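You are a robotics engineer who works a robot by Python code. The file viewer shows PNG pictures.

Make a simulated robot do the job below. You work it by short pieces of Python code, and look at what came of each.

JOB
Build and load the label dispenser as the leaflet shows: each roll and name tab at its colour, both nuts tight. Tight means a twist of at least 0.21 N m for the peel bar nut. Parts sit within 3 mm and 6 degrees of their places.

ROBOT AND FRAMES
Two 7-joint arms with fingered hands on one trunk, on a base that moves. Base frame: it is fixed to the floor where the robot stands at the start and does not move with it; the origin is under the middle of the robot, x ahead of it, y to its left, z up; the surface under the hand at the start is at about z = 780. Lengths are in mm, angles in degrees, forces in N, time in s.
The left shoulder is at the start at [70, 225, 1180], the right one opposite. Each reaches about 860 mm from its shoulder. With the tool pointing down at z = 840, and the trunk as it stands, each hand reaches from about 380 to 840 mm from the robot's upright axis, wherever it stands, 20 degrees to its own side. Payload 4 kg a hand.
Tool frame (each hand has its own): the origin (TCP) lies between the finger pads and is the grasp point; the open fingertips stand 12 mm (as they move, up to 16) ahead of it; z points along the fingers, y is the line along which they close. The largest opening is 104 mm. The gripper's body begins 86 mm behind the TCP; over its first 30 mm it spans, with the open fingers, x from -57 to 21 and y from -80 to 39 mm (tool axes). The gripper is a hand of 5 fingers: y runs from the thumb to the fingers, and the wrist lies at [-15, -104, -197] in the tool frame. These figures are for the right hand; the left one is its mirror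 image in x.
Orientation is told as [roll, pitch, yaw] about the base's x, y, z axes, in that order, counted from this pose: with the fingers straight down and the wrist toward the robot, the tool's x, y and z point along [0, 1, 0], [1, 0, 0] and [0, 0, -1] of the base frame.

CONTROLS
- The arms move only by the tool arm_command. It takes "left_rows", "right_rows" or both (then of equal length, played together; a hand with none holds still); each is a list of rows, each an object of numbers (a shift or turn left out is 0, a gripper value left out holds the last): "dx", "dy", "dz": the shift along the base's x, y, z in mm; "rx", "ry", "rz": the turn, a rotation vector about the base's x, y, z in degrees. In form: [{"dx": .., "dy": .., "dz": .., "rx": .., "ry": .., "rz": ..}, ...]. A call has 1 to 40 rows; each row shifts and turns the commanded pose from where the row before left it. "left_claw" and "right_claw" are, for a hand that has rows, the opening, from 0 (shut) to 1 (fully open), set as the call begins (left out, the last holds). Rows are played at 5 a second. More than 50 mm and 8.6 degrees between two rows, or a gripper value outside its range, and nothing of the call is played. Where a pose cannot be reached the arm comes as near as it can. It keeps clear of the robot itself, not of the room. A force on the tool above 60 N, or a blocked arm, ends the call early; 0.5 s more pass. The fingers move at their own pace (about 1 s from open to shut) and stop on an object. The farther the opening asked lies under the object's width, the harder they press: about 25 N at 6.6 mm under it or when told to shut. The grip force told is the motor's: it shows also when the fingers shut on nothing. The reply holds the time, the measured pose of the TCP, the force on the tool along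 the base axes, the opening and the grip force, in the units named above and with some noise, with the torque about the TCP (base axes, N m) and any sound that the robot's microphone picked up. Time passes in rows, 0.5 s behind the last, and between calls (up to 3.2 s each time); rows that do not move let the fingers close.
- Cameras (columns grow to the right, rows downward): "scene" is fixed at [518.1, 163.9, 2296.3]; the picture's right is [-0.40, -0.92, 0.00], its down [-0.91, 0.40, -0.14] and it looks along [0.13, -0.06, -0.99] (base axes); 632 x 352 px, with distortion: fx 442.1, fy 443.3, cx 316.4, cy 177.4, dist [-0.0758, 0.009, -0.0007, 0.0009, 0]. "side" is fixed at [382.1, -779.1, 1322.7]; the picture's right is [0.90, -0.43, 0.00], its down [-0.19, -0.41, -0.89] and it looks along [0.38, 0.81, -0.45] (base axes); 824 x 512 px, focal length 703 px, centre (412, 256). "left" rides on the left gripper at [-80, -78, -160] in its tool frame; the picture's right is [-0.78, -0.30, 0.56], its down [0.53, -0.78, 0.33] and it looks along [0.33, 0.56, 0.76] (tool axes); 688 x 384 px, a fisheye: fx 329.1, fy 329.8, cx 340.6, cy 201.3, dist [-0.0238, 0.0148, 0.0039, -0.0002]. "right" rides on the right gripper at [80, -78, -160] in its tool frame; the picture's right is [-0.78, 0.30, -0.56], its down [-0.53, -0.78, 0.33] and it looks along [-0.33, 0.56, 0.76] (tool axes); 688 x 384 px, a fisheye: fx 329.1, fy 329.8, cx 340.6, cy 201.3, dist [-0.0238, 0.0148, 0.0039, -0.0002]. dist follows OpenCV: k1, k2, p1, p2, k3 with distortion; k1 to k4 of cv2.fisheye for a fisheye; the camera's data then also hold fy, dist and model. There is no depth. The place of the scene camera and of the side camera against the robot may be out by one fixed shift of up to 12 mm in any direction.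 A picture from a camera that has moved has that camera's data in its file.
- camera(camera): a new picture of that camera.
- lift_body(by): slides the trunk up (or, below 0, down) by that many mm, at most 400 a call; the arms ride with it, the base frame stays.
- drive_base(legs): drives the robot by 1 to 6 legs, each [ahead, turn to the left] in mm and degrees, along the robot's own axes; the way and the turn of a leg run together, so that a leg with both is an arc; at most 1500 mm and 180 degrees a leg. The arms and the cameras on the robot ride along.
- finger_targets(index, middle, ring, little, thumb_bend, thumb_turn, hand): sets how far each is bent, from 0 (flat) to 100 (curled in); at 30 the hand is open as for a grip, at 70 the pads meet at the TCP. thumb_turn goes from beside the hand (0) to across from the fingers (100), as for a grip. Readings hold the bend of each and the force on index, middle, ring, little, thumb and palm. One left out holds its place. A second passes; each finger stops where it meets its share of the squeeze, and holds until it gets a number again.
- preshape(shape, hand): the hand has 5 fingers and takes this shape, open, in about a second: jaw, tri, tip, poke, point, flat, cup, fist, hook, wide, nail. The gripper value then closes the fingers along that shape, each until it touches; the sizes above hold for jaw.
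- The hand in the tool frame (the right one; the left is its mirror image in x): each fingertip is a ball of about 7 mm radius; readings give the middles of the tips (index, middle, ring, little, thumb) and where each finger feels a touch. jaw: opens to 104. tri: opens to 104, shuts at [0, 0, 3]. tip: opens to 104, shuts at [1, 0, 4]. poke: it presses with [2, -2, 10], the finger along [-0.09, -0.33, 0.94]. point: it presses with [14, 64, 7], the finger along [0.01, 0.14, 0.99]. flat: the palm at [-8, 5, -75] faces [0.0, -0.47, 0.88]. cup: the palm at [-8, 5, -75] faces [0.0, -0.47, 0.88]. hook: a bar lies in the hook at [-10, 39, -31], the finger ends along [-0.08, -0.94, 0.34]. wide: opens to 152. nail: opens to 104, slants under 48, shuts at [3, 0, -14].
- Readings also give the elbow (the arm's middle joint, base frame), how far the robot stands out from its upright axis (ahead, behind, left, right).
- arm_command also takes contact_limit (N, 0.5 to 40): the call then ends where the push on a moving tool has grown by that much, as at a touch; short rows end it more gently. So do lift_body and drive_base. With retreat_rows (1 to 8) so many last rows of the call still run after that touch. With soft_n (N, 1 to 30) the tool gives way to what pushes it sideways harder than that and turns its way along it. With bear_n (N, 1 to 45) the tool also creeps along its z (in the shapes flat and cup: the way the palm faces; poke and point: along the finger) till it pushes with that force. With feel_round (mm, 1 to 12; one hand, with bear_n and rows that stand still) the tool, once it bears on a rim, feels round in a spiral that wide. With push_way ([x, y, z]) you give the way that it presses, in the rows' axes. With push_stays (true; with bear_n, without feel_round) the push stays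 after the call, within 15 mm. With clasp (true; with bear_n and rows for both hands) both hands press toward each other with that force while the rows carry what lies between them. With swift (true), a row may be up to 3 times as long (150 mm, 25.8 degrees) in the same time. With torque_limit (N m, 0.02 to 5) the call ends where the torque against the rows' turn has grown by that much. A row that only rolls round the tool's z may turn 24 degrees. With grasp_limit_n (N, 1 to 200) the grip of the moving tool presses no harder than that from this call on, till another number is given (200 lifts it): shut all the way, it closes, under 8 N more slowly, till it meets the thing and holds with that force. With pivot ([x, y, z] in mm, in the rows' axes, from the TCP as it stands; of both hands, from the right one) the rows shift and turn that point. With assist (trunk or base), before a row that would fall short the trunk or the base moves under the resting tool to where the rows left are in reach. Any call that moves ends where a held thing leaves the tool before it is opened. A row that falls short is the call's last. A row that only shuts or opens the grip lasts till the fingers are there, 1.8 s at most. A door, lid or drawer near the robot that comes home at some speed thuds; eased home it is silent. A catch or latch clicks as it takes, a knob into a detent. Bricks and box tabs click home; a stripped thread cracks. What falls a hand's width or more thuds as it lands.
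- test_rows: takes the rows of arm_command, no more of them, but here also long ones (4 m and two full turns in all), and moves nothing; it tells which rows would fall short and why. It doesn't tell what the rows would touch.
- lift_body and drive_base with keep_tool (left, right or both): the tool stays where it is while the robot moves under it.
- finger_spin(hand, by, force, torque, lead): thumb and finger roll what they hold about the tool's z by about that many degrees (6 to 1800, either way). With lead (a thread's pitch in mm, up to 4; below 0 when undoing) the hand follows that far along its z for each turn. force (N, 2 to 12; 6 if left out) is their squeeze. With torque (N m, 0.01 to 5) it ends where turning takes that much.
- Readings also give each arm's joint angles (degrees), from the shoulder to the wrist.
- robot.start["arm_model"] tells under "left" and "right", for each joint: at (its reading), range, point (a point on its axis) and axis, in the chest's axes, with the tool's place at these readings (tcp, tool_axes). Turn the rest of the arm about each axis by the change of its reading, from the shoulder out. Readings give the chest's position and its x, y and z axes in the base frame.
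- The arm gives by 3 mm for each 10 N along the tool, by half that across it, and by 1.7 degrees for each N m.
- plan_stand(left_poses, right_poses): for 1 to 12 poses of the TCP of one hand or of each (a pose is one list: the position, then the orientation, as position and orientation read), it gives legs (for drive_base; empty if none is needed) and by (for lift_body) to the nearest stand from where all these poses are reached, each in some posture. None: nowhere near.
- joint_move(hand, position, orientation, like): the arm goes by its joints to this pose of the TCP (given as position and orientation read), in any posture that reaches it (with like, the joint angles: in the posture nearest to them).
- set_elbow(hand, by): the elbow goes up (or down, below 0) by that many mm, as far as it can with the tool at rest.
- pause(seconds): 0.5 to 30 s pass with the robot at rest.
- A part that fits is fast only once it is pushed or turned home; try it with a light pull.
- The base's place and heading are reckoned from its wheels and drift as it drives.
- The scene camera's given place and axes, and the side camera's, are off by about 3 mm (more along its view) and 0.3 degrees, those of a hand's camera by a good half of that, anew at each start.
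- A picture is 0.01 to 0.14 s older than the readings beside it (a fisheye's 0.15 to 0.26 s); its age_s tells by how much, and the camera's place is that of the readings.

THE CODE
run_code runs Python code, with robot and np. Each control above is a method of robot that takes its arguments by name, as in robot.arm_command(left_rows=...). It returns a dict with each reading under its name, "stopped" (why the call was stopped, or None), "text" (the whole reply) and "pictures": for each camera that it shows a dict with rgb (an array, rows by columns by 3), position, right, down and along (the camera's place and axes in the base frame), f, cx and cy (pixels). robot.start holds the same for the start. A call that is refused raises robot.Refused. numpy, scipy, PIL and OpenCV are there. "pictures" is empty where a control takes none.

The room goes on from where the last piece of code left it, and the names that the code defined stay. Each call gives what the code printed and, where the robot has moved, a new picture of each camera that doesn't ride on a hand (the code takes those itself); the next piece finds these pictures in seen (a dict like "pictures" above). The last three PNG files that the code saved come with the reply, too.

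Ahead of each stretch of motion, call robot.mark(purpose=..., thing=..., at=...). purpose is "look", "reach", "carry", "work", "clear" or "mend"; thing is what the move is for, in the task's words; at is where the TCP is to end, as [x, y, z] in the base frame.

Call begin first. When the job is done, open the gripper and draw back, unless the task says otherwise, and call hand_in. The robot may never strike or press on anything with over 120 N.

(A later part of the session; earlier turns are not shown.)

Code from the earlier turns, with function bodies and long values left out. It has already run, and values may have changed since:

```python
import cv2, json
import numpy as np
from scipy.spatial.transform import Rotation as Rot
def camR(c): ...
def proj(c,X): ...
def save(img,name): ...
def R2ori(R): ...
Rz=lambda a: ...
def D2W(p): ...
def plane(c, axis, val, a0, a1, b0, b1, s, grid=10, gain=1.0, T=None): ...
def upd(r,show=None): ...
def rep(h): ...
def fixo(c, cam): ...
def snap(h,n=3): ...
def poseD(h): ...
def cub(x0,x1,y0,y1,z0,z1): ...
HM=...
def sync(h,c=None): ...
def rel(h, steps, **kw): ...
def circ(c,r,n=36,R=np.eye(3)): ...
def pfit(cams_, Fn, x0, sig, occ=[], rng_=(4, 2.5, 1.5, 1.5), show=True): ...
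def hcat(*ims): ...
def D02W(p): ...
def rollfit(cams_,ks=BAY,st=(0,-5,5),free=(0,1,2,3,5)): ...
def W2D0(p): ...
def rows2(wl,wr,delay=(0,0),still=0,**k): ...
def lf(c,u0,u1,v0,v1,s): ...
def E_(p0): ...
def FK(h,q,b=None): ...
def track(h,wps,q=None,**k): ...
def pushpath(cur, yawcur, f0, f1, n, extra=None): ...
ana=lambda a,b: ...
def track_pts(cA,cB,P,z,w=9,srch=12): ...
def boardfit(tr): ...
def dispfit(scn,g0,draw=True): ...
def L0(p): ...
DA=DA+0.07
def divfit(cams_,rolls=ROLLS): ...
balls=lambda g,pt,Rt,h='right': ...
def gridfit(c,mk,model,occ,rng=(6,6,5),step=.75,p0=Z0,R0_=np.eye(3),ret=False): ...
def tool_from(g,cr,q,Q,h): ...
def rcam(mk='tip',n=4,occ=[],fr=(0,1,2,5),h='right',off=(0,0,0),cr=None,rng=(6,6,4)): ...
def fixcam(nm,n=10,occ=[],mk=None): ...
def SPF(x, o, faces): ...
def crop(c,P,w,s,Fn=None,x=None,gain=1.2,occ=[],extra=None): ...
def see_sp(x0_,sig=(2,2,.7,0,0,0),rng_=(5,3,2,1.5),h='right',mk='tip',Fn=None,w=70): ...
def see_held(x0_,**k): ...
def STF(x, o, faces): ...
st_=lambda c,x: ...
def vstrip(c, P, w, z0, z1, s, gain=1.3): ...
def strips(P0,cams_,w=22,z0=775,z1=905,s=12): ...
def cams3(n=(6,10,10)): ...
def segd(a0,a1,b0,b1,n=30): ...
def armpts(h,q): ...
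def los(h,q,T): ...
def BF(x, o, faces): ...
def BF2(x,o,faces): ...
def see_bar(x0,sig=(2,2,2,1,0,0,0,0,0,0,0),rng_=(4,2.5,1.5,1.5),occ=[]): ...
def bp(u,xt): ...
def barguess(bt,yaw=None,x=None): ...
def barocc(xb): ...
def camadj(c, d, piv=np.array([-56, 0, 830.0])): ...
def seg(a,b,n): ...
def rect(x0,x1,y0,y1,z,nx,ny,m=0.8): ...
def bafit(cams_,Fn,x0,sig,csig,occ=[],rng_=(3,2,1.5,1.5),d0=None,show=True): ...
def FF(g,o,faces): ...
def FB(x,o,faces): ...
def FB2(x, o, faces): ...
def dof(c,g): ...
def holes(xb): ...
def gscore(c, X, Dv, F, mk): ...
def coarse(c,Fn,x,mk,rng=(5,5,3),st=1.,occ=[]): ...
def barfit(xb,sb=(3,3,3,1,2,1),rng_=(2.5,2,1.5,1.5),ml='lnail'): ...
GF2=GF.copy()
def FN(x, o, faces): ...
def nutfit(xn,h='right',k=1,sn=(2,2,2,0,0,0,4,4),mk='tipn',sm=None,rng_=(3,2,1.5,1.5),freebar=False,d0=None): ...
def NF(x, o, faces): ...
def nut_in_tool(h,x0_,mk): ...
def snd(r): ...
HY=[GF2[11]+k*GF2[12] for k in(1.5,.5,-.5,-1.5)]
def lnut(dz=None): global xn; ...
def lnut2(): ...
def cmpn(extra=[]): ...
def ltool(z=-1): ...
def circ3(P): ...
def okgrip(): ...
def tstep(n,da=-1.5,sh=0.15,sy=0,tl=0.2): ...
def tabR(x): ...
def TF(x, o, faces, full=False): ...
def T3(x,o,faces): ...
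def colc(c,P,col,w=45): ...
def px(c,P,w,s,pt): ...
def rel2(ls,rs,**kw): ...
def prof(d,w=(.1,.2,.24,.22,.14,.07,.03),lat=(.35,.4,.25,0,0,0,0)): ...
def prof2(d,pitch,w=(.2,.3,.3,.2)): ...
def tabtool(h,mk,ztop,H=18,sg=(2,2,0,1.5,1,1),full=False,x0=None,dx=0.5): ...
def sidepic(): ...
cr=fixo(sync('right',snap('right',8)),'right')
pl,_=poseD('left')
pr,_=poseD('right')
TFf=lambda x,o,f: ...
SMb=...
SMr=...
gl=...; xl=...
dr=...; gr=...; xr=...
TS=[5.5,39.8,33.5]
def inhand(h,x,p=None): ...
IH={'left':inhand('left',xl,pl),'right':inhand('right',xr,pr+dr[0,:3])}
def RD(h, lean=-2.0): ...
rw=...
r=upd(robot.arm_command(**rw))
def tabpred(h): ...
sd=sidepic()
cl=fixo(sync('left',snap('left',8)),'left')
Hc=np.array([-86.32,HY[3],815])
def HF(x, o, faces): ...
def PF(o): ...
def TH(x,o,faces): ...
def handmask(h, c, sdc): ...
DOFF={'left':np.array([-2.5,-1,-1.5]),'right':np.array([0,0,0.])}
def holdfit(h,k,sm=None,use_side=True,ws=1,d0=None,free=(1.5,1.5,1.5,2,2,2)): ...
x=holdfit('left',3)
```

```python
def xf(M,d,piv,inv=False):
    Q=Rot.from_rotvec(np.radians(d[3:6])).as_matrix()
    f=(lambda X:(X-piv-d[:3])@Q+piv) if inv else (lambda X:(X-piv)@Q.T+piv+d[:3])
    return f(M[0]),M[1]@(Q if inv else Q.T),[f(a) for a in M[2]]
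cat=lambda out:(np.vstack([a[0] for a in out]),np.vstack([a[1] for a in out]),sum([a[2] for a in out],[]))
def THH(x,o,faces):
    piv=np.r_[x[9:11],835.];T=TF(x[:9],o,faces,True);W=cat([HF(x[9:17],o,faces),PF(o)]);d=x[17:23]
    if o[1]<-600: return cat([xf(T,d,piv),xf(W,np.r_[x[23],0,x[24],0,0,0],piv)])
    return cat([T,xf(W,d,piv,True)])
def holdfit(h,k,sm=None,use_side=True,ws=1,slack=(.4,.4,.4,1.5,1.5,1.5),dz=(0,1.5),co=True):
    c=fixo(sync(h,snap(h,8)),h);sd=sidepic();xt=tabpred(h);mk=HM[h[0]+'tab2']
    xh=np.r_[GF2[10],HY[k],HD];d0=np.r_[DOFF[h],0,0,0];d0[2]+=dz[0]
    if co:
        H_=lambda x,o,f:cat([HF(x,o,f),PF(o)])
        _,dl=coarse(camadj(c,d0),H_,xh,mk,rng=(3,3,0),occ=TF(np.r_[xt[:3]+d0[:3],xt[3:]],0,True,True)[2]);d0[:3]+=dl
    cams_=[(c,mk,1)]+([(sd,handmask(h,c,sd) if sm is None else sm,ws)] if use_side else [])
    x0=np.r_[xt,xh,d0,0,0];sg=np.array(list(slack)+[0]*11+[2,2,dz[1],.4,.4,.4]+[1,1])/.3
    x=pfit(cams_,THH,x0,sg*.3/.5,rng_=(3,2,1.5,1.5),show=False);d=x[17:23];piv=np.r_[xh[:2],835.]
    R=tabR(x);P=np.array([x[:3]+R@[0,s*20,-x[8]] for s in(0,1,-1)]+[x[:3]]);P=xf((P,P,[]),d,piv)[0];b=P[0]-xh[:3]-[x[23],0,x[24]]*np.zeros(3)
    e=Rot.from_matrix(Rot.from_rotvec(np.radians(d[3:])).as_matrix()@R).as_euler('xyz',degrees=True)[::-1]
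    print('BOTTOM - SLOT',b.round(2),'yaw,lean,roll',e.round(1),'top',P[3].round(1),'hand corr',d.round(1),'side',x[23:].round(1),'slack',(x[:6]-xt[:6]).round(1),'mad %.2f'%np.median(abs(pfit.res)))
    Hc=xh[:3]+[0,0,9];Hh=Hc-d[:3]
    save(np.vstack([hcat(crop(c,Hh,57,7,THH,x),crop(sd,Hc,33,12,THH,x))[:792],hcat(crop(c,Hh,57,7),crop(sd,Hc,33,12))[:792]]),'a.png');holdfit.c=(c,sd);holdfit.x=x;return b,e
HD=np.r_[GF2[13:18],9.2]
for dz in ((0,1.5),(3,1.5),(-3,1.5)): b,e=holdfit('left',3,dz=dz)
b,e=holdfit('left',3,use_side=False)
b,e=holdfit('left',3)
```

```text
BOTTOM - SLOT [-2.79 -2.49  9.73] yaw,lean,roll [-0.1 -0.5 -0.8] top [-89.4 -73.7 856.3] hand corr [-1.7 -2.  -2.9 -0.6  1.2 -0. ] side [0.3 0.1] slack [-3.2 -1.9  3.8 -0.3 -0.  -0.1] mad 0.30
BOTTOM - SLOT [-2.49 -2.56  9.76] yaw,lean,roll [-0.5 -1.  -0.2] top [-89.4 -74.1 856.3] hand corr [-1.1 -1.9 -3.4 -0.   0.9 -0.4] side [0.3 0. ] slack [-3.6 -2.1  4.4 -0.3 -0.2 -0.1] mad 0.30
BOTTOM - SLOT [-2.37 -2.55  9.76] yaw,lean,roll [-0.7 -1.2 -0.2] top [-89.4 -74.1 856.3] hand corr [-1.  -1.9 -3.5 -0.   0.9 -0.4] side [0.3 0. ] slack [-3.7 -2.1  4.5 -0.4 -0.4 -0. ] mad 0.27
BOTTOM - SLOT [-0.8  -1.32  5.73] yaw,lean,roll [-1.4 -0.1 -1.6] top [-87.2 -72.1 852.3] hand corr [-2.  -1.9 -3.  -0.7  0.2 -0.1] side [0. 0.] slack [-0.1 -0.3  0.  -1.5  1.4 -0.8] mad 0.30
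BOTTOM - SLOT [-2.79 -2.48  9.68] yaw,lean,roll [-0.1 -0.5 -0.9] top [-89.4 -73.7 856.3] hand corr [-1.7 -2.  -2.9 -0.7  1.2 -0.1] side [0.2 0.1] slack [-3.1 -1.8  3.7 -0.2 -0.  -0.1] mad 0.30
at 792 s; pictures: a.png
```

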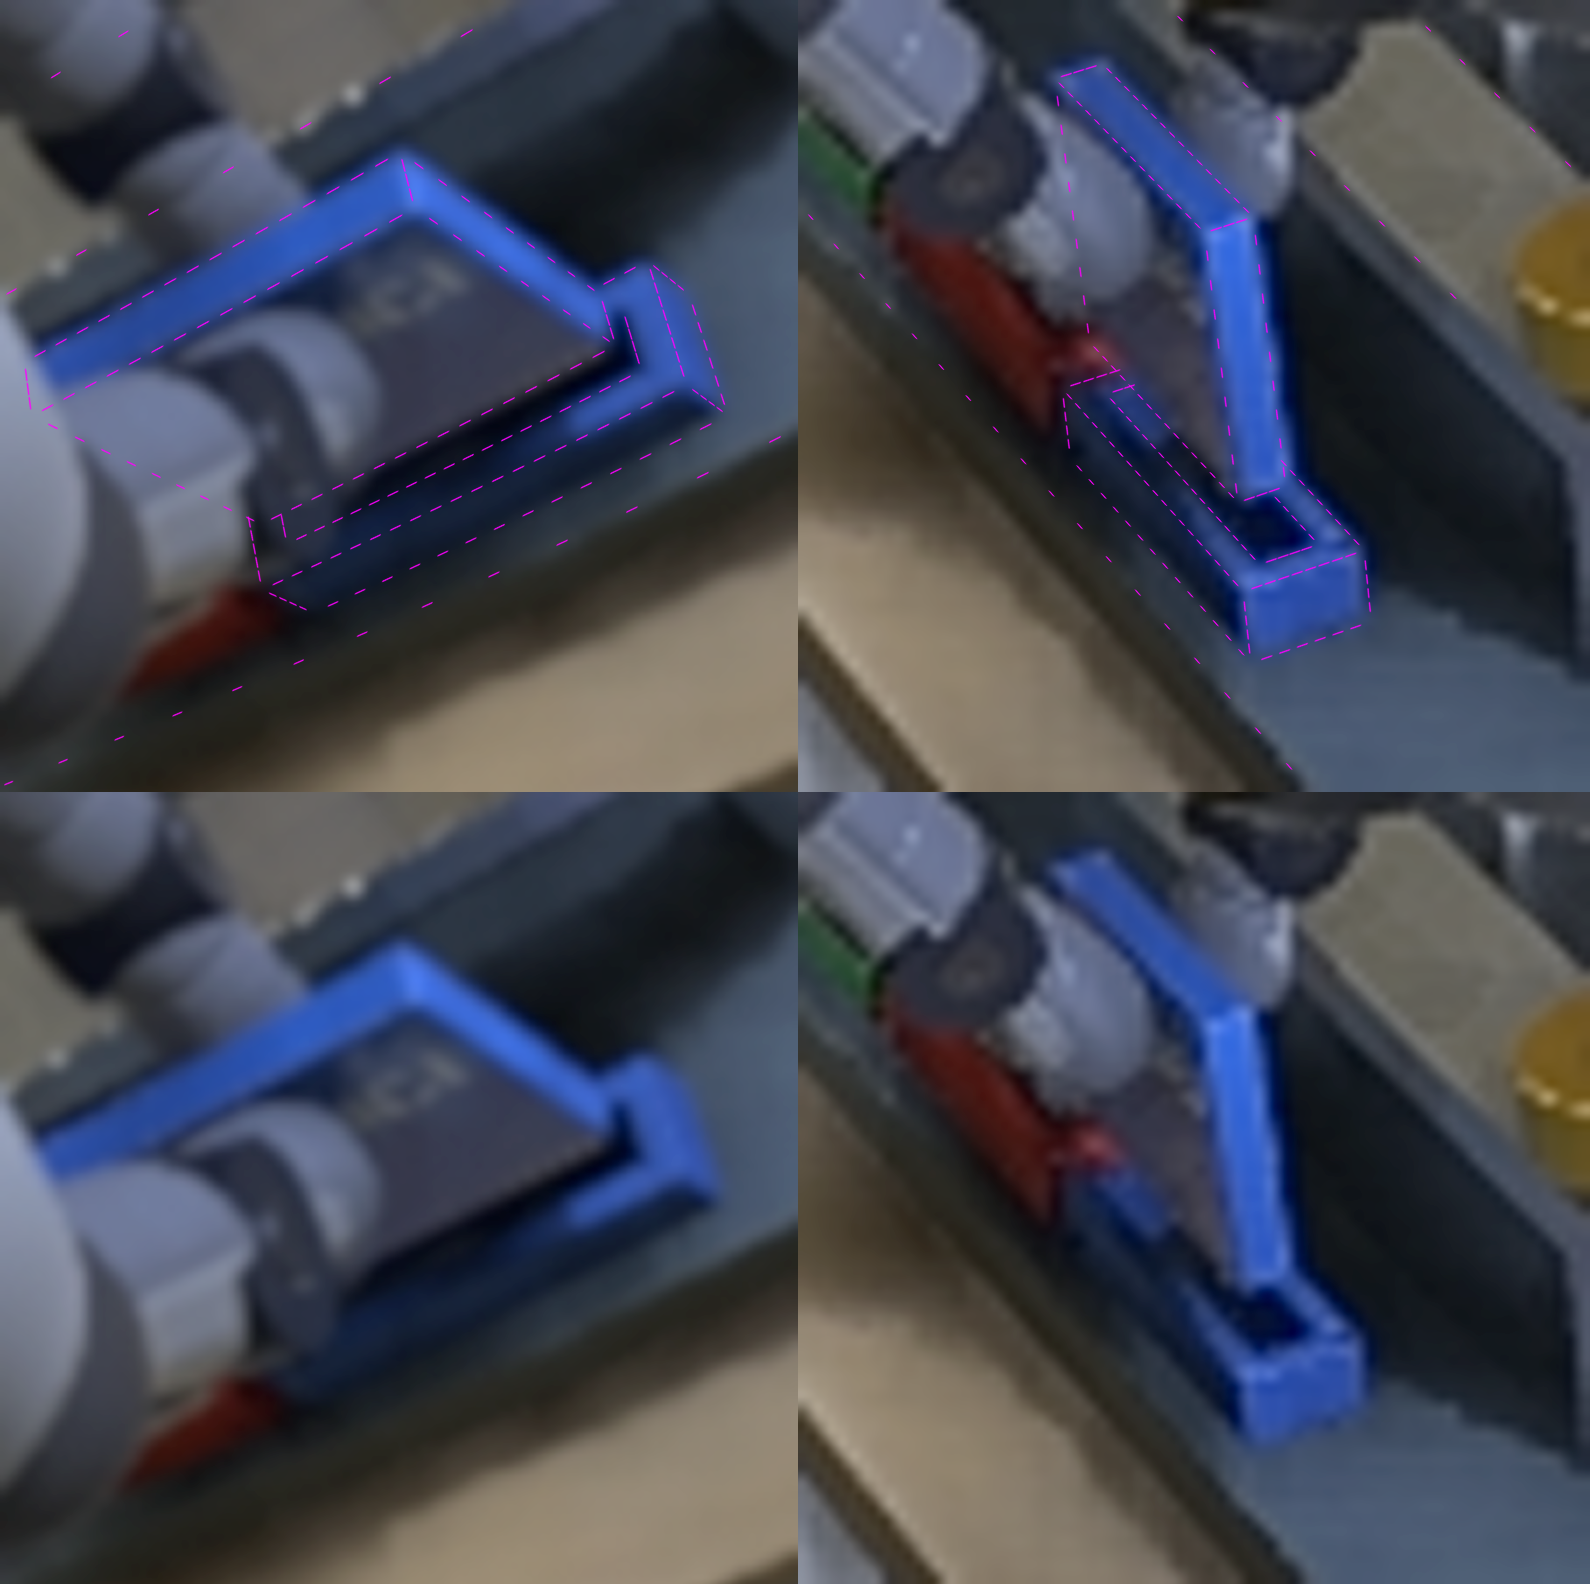

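```python
IH['left']=inhand('left',holdfit.x[:9]);print(IH['left'][0]);DOFF['left']=np.array([-1.5,-2,-3.])
r=rel('left',[(0.9,0.9,-2,0,0,0.1),(1,0.9,-3,0,0,0.2),(0.5,0.5,-2),(0,0,0),(0,0,0)])
b,e=holdfit('left',3,use_side=False);b,e=holdfit('left',3)
```

```text
[-0.91  0.08 -4.91]
t 793.4 left D [-83.47 -69.36 845.9 ] ori [ -0.1  -12.4    2.38] F [ 0.08 -0.82  0.  ] M [ 0.03 -0.03  0.02] w 8.8 gf 8.0 ff [5.3, 0.0, 0.0, 0.0, 5.3, 0.0] 
   q [1.5, -1.1, -65.7, 91.9, -47.3, -81.3, 77.9] elb [258.4, 275.7, 1020.0] stopped None
BOTTOM - SLOT [-1.36 -2.49  1.8 ] yaw,lean,roll [-2.3  1.4 -1.4] top [-86.8 -73.5 848.4] hand corr [-2.2 -2.4 -4.   0.  -0.  -0.3] side [0. 0.] slack [-0.  -0.7  0.1 -2.   3.1 -1.2] mad 0.26
BOTTOM - SLOT [-0.06 -1.91 -0.14] yaw,lean,roll [-2.5  1.9 -1.6] top [-85.2 -72.7 846.4] hand corr [-1.8 -2.2 -4.6  0.   0.2 -0.4] side [ 0.3 -0.1] slack [ 1.  -0.1 -1.2 -2.1  3.3 -1.5] mad 0.27
at 793 s; pictures: scene, side, a.png
```

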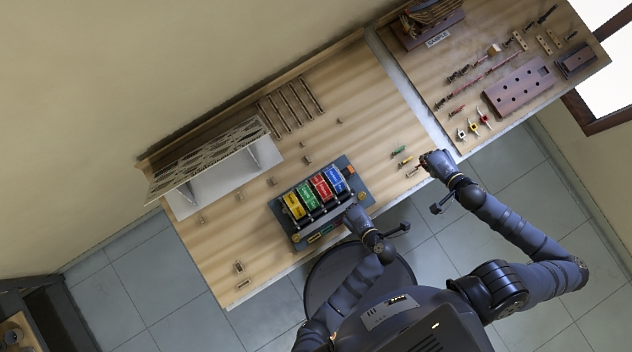

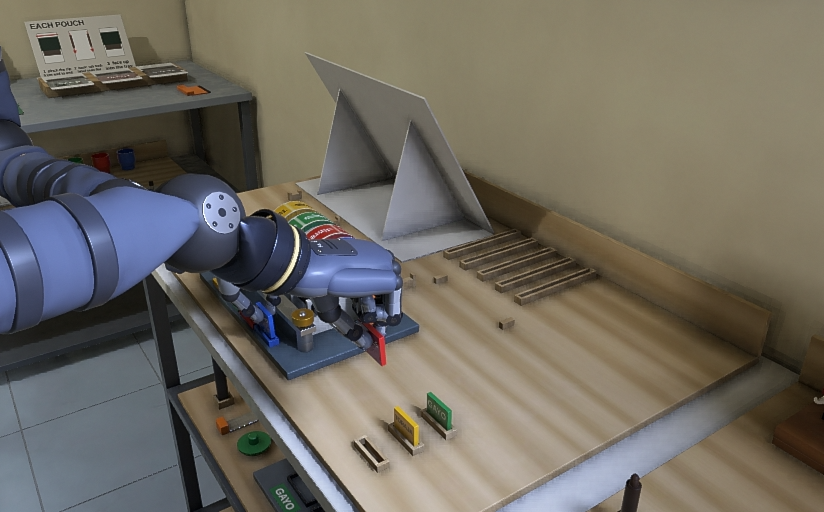

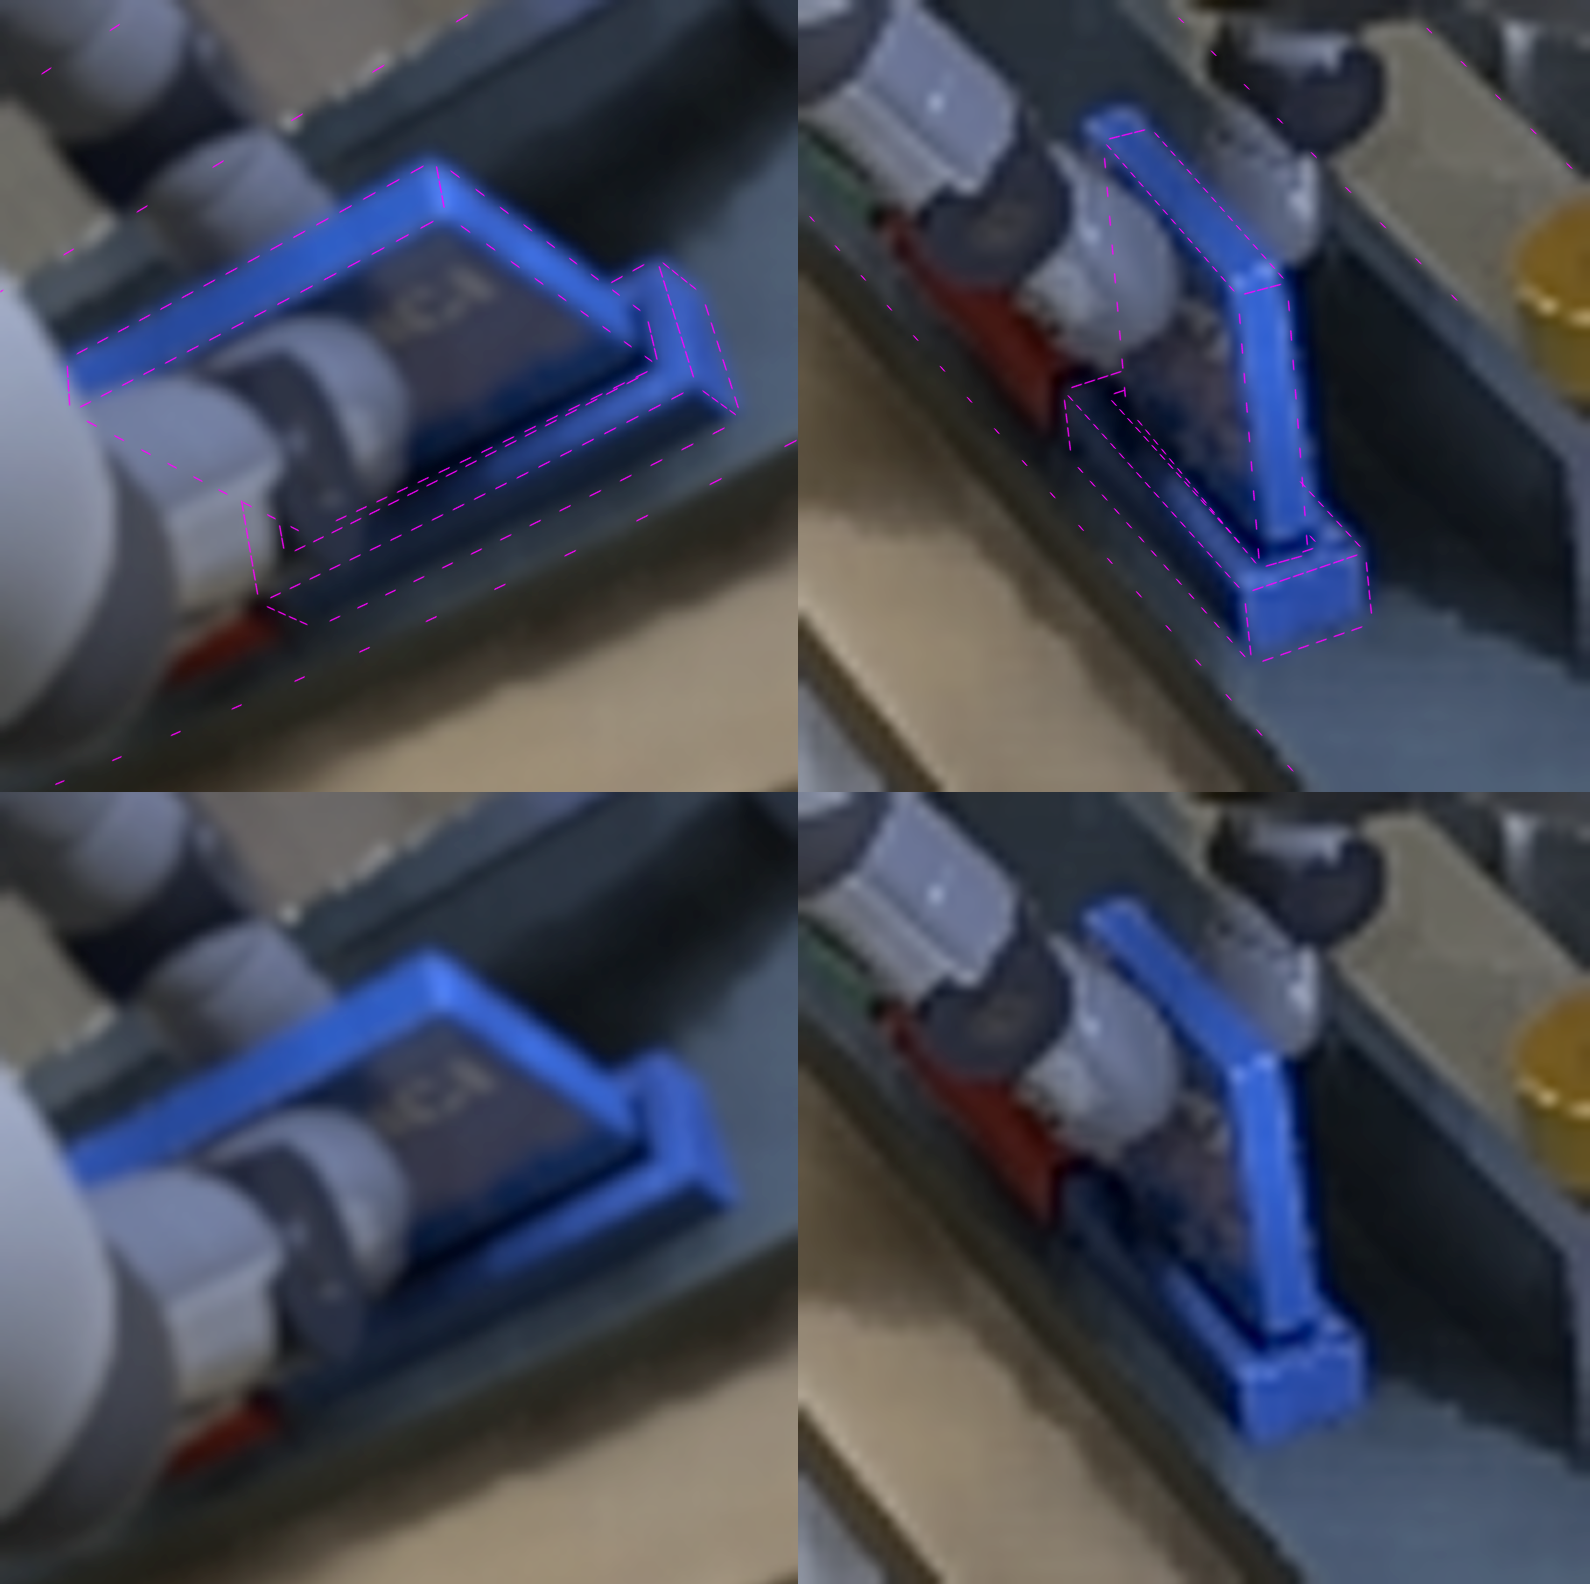

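```python
def TFu(x,o,faces,Hs=24):
    X,Dv,F=TF(x,o,faces,True);z=((X-x[:3])@tabR(x))[:,2]
    return X,Dv,F,z>-Hs
def THH(x,o,faces):
    piv=np.r_[x[9:11],835.];X,Dv,F,m=TFu(x[:9],o,faces,THH.Hs);T=(X[m],Dv[m],F);W=cat([HF(x[9:17],o,faces),PF(o)]);d=x[17:23]
    if THH.Hs<30:   # leave out the holder's inner edges that the tab may be taken for
        q=W[0]-x[9:12];k=~((abs(q[:,0])<x[14]/2+.1)&(abs(q[:,2])<.1)&(abs(q[:,1])<x[15]/2+.1)&(q[:,0]>-x[14]/2+.1));W=(W[0][k],W[1][k],W[2])
    if o[1]<-600: return cat([xf(T,d,piv),xf(W,np.r_[x[23],0,x[24],0,0,0],piv)])
    return cat([T,xf(W,d,piv,True)])
THH.Hs=26
b,e=holdfit('left',3,use_side=False,slack=(0,)*6);b,e=holdfit('left',3,slack=(0,)*6)
```

```text
BOTTOM - SLOT [ 0.52 -1.08  1.69] yaw,lean,roll [-0.4 -1.6 -0.1] top [-86.8 -72.7 848.3] hand corr [-2.2 -2.3 -4.   0.  -0.  -0.4] side [0. 0.] slack [0. 0. 0. 0. 0. 0.] mad 0.26
BOTTOM - SLOT [ 0.44 -1.15  1.89] yaw,lean,roll [-0.3 -0.9  0. ] top [-86.4 -72.9 848.5] hand corr [-2.1 -2.5 -3.8  0.2  0.7 -0.3] side [-0.1  0.8] slack [0. 0. 0. 0. 0. 0.] mad 0.26
at 793 s; pictures: a.png
```

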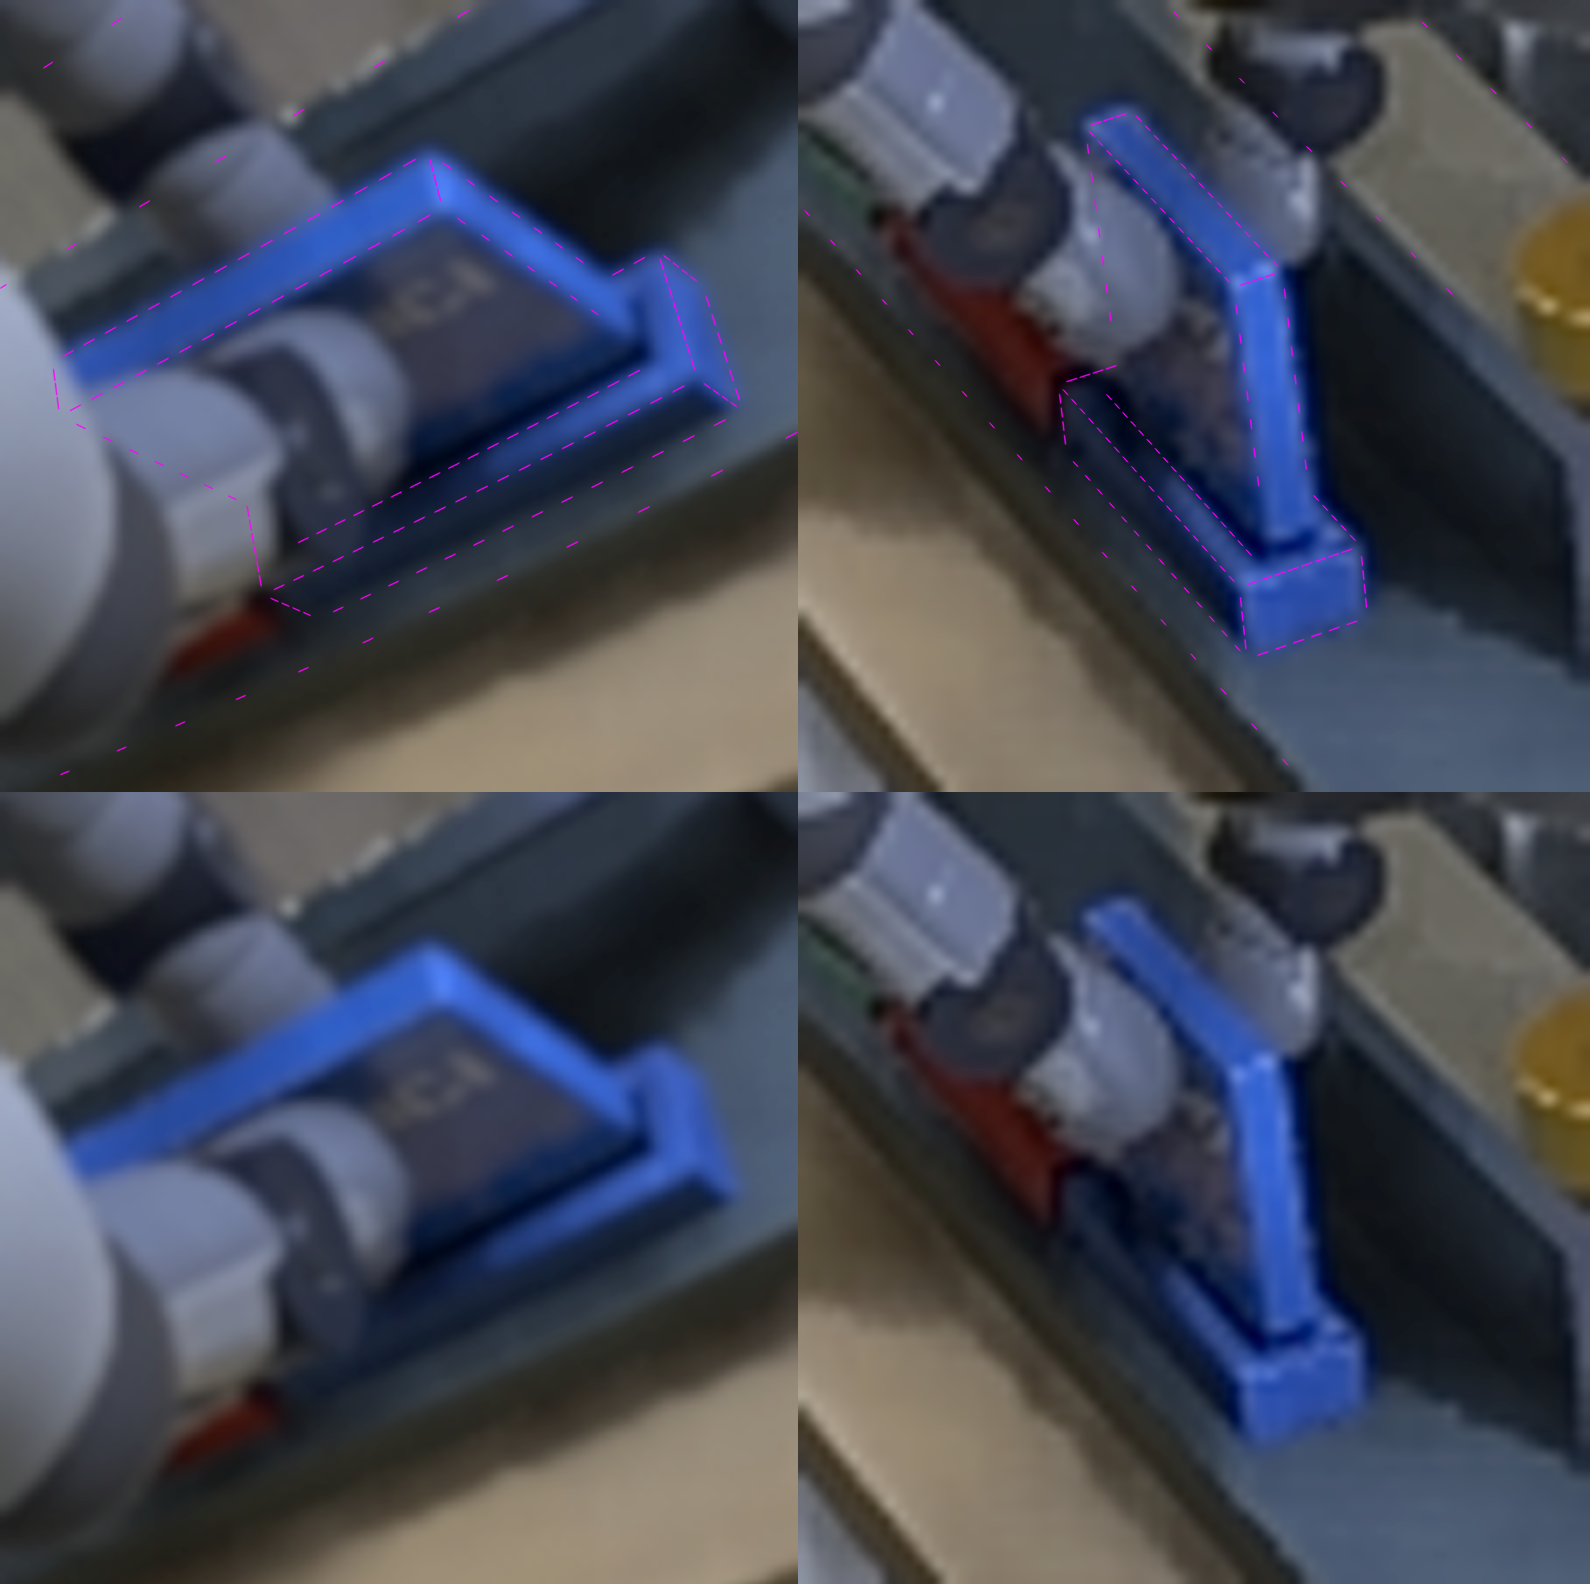

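```python
r=rel('left',[(-0.3,0.5,0),(-0.2,0.5,-0.5)]+[(0,0,-1.2)]*5+[(0,0,0)],contact_limit=2.5);print(snd(r),r.get('left_touch'))
b,e=holdfit('left',3,slack=(0,)*6)
```

```text
t 795.2 left D [-84.99 -67.32 840.7 ] ori [ -0.1  -12.4    2.28] F [ 0.48 -0.17 -0.7 ] M [0.01 0.01 0.02] w 8.8 gf 8.0 ff [5.3, 0.1, 0.1, 0.0, 5.2, 0.1] 
   q [1.1, -0.9, -65.7, 91.0, -47.6, -80.5, 78.8] elb [257.5, 279.2, 1016.9] stopped None
{} [[-0.8, 3.1, 1.7], None, None, None, [0.0, -4.1, 2.7]]
BOTTOM - SLOT [-0.57  0.09 -4.57] yaw,lean,roll [-0.6 -2.2 -0.2] top [-88.2 -71.5 842. ] hand corr [-0.6 -1.9 -3.6 -0.1 -0.6 -0.5] side [-0.1  0.8] slack [0. 0. 0. 0. 0. 0.] mad 0.24
at 795 s; pictures: scene, side, a.png
```

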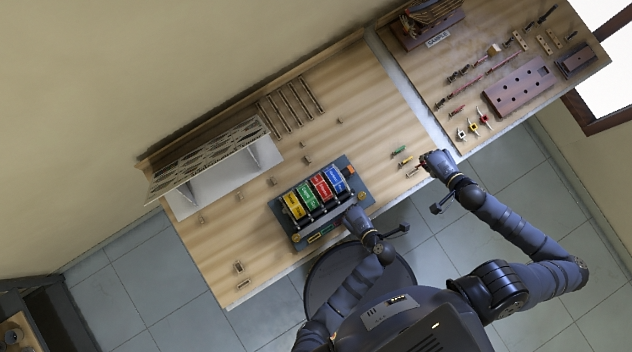

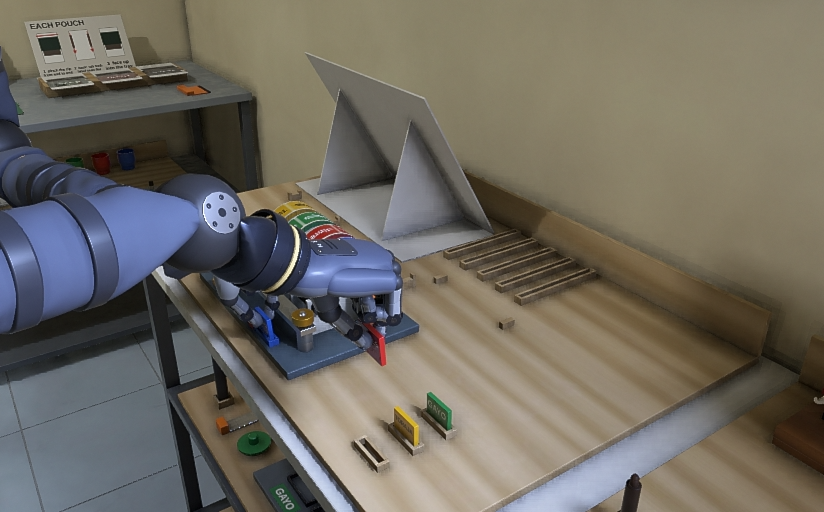

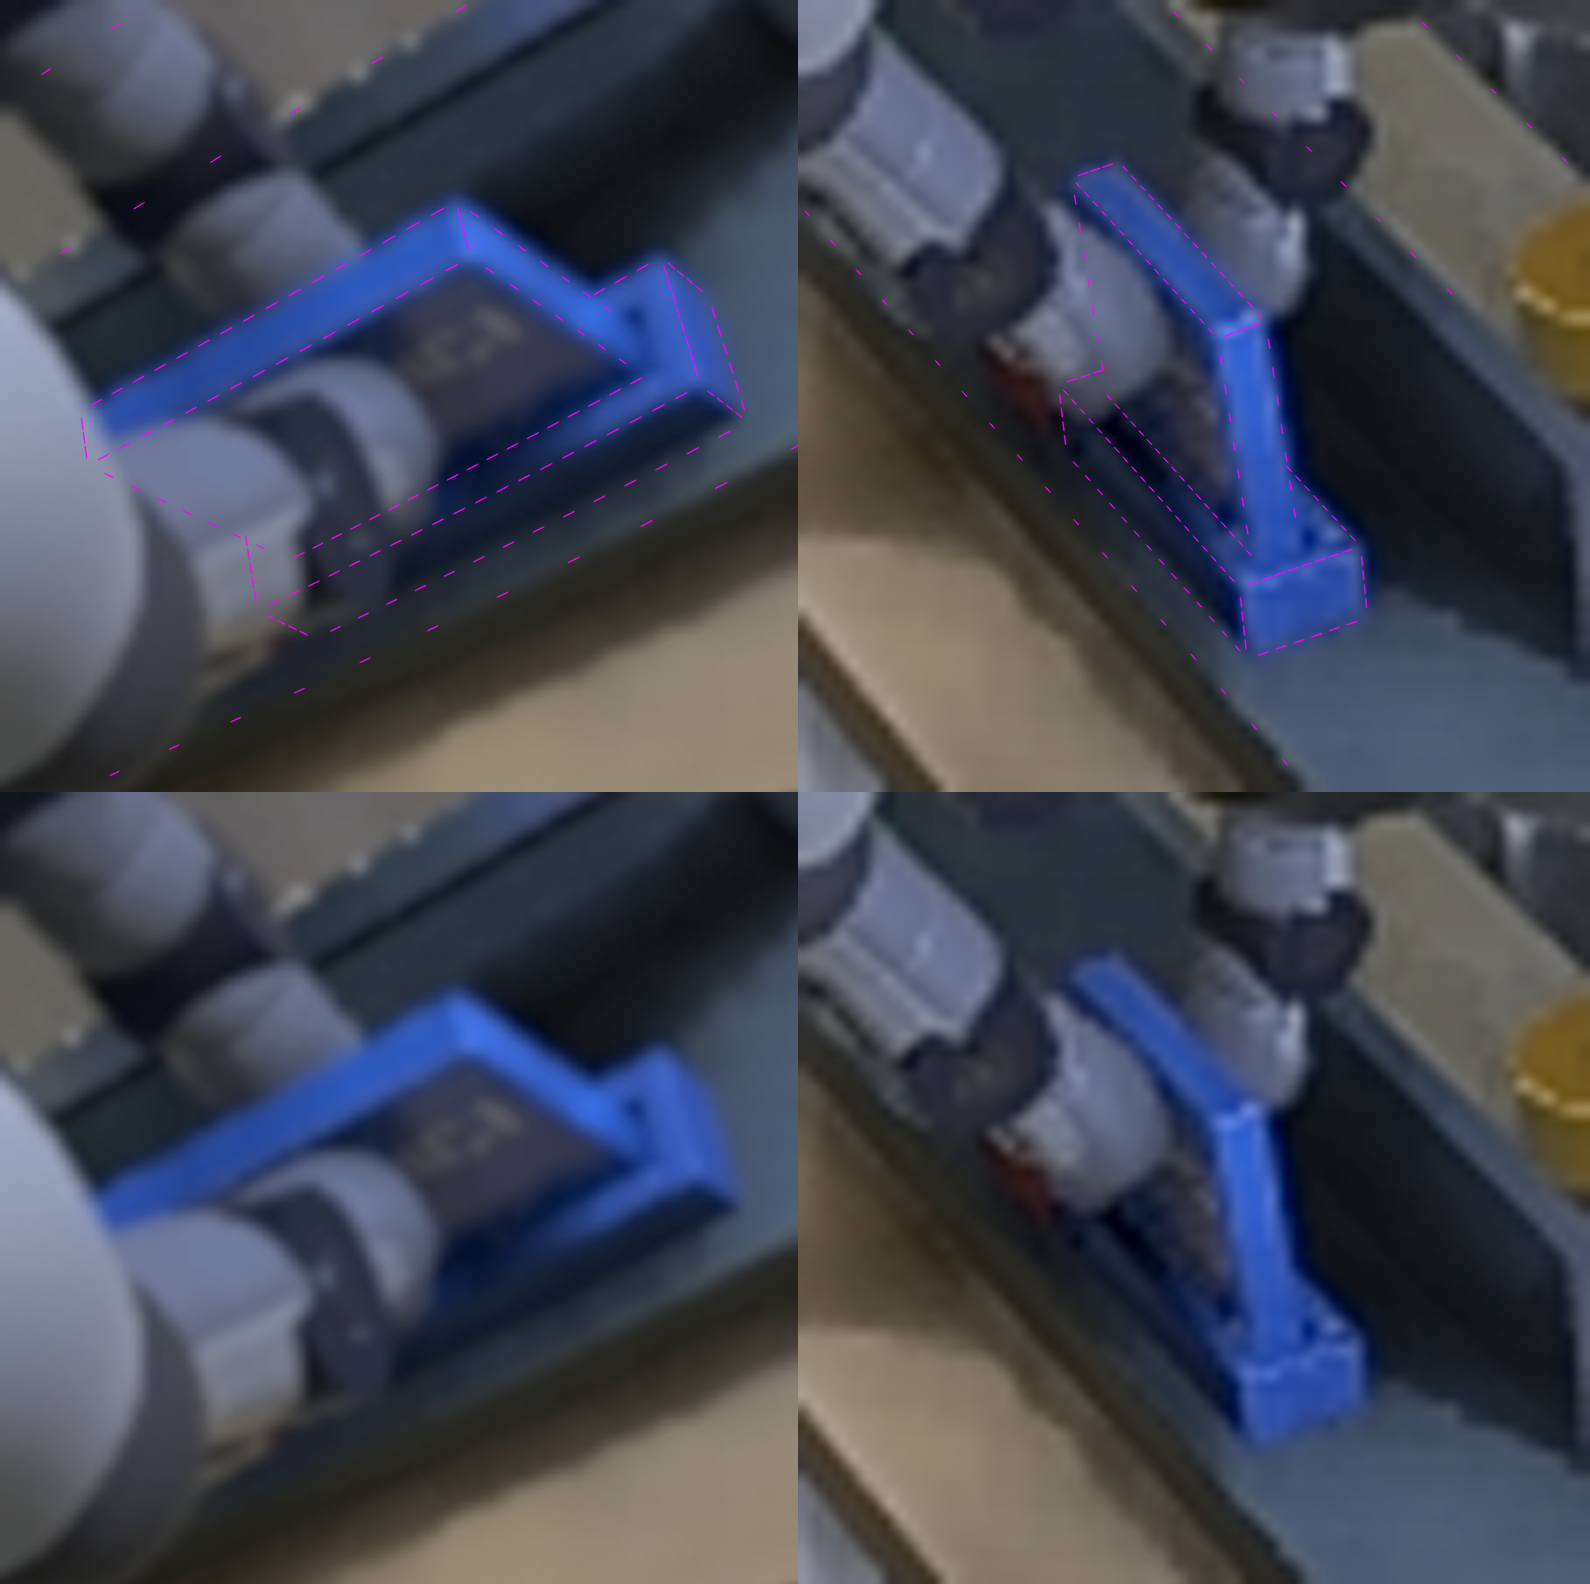

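```python
r=rel('left',[(0.1,0,-1.2)]*2+[(0,0,-1)]*5+[(0,0,0)],contact_limit=2.5);print(snd(r),r.get('left_touch'))
THH.Hs=21;b,e=holdfit('left',3,slack=(0,)*6)
```

```text
t 797.0 left D [-84.57 -68.59 836.5 ] ori [ -0.1  -12.4    2.38] F [-0.39  0.77  1.6 ] M [ 0.01 -0.02  0.02] w 8.9 gf 8.1 ff [5.9, 0.0, 0.0, 0.1, 5.9, 0.1] 
   q [1.2, -1.1, -65.6, 90.0, -47.7, -79.9, 79.3] elb [259.8, 278.3, 1018.8] stopped stopped in row 7 (left hand): the force on the tool changed by as much as was asked; the commanded pose now lies on the row's line, as far along as the tool got
{} [[-1.4, 3.2, 2.6], None, None, None, [0.5, -2.9, 3.0]]
BOTTOM - SLOT [-0.4  -0.57 -8.74] yaw,lean,roll [-0.4 -0.7 -0.1] top [-87.1 -72.3 837.8] hand corr [-1.5 -1.8 -3.   0.1  0.9 -0.3] side [0.2 0.2] slack [0. 0. 0. 0. 0. 0.] mad 0.28
at 797 s; pictures: scene, side, a.png
```

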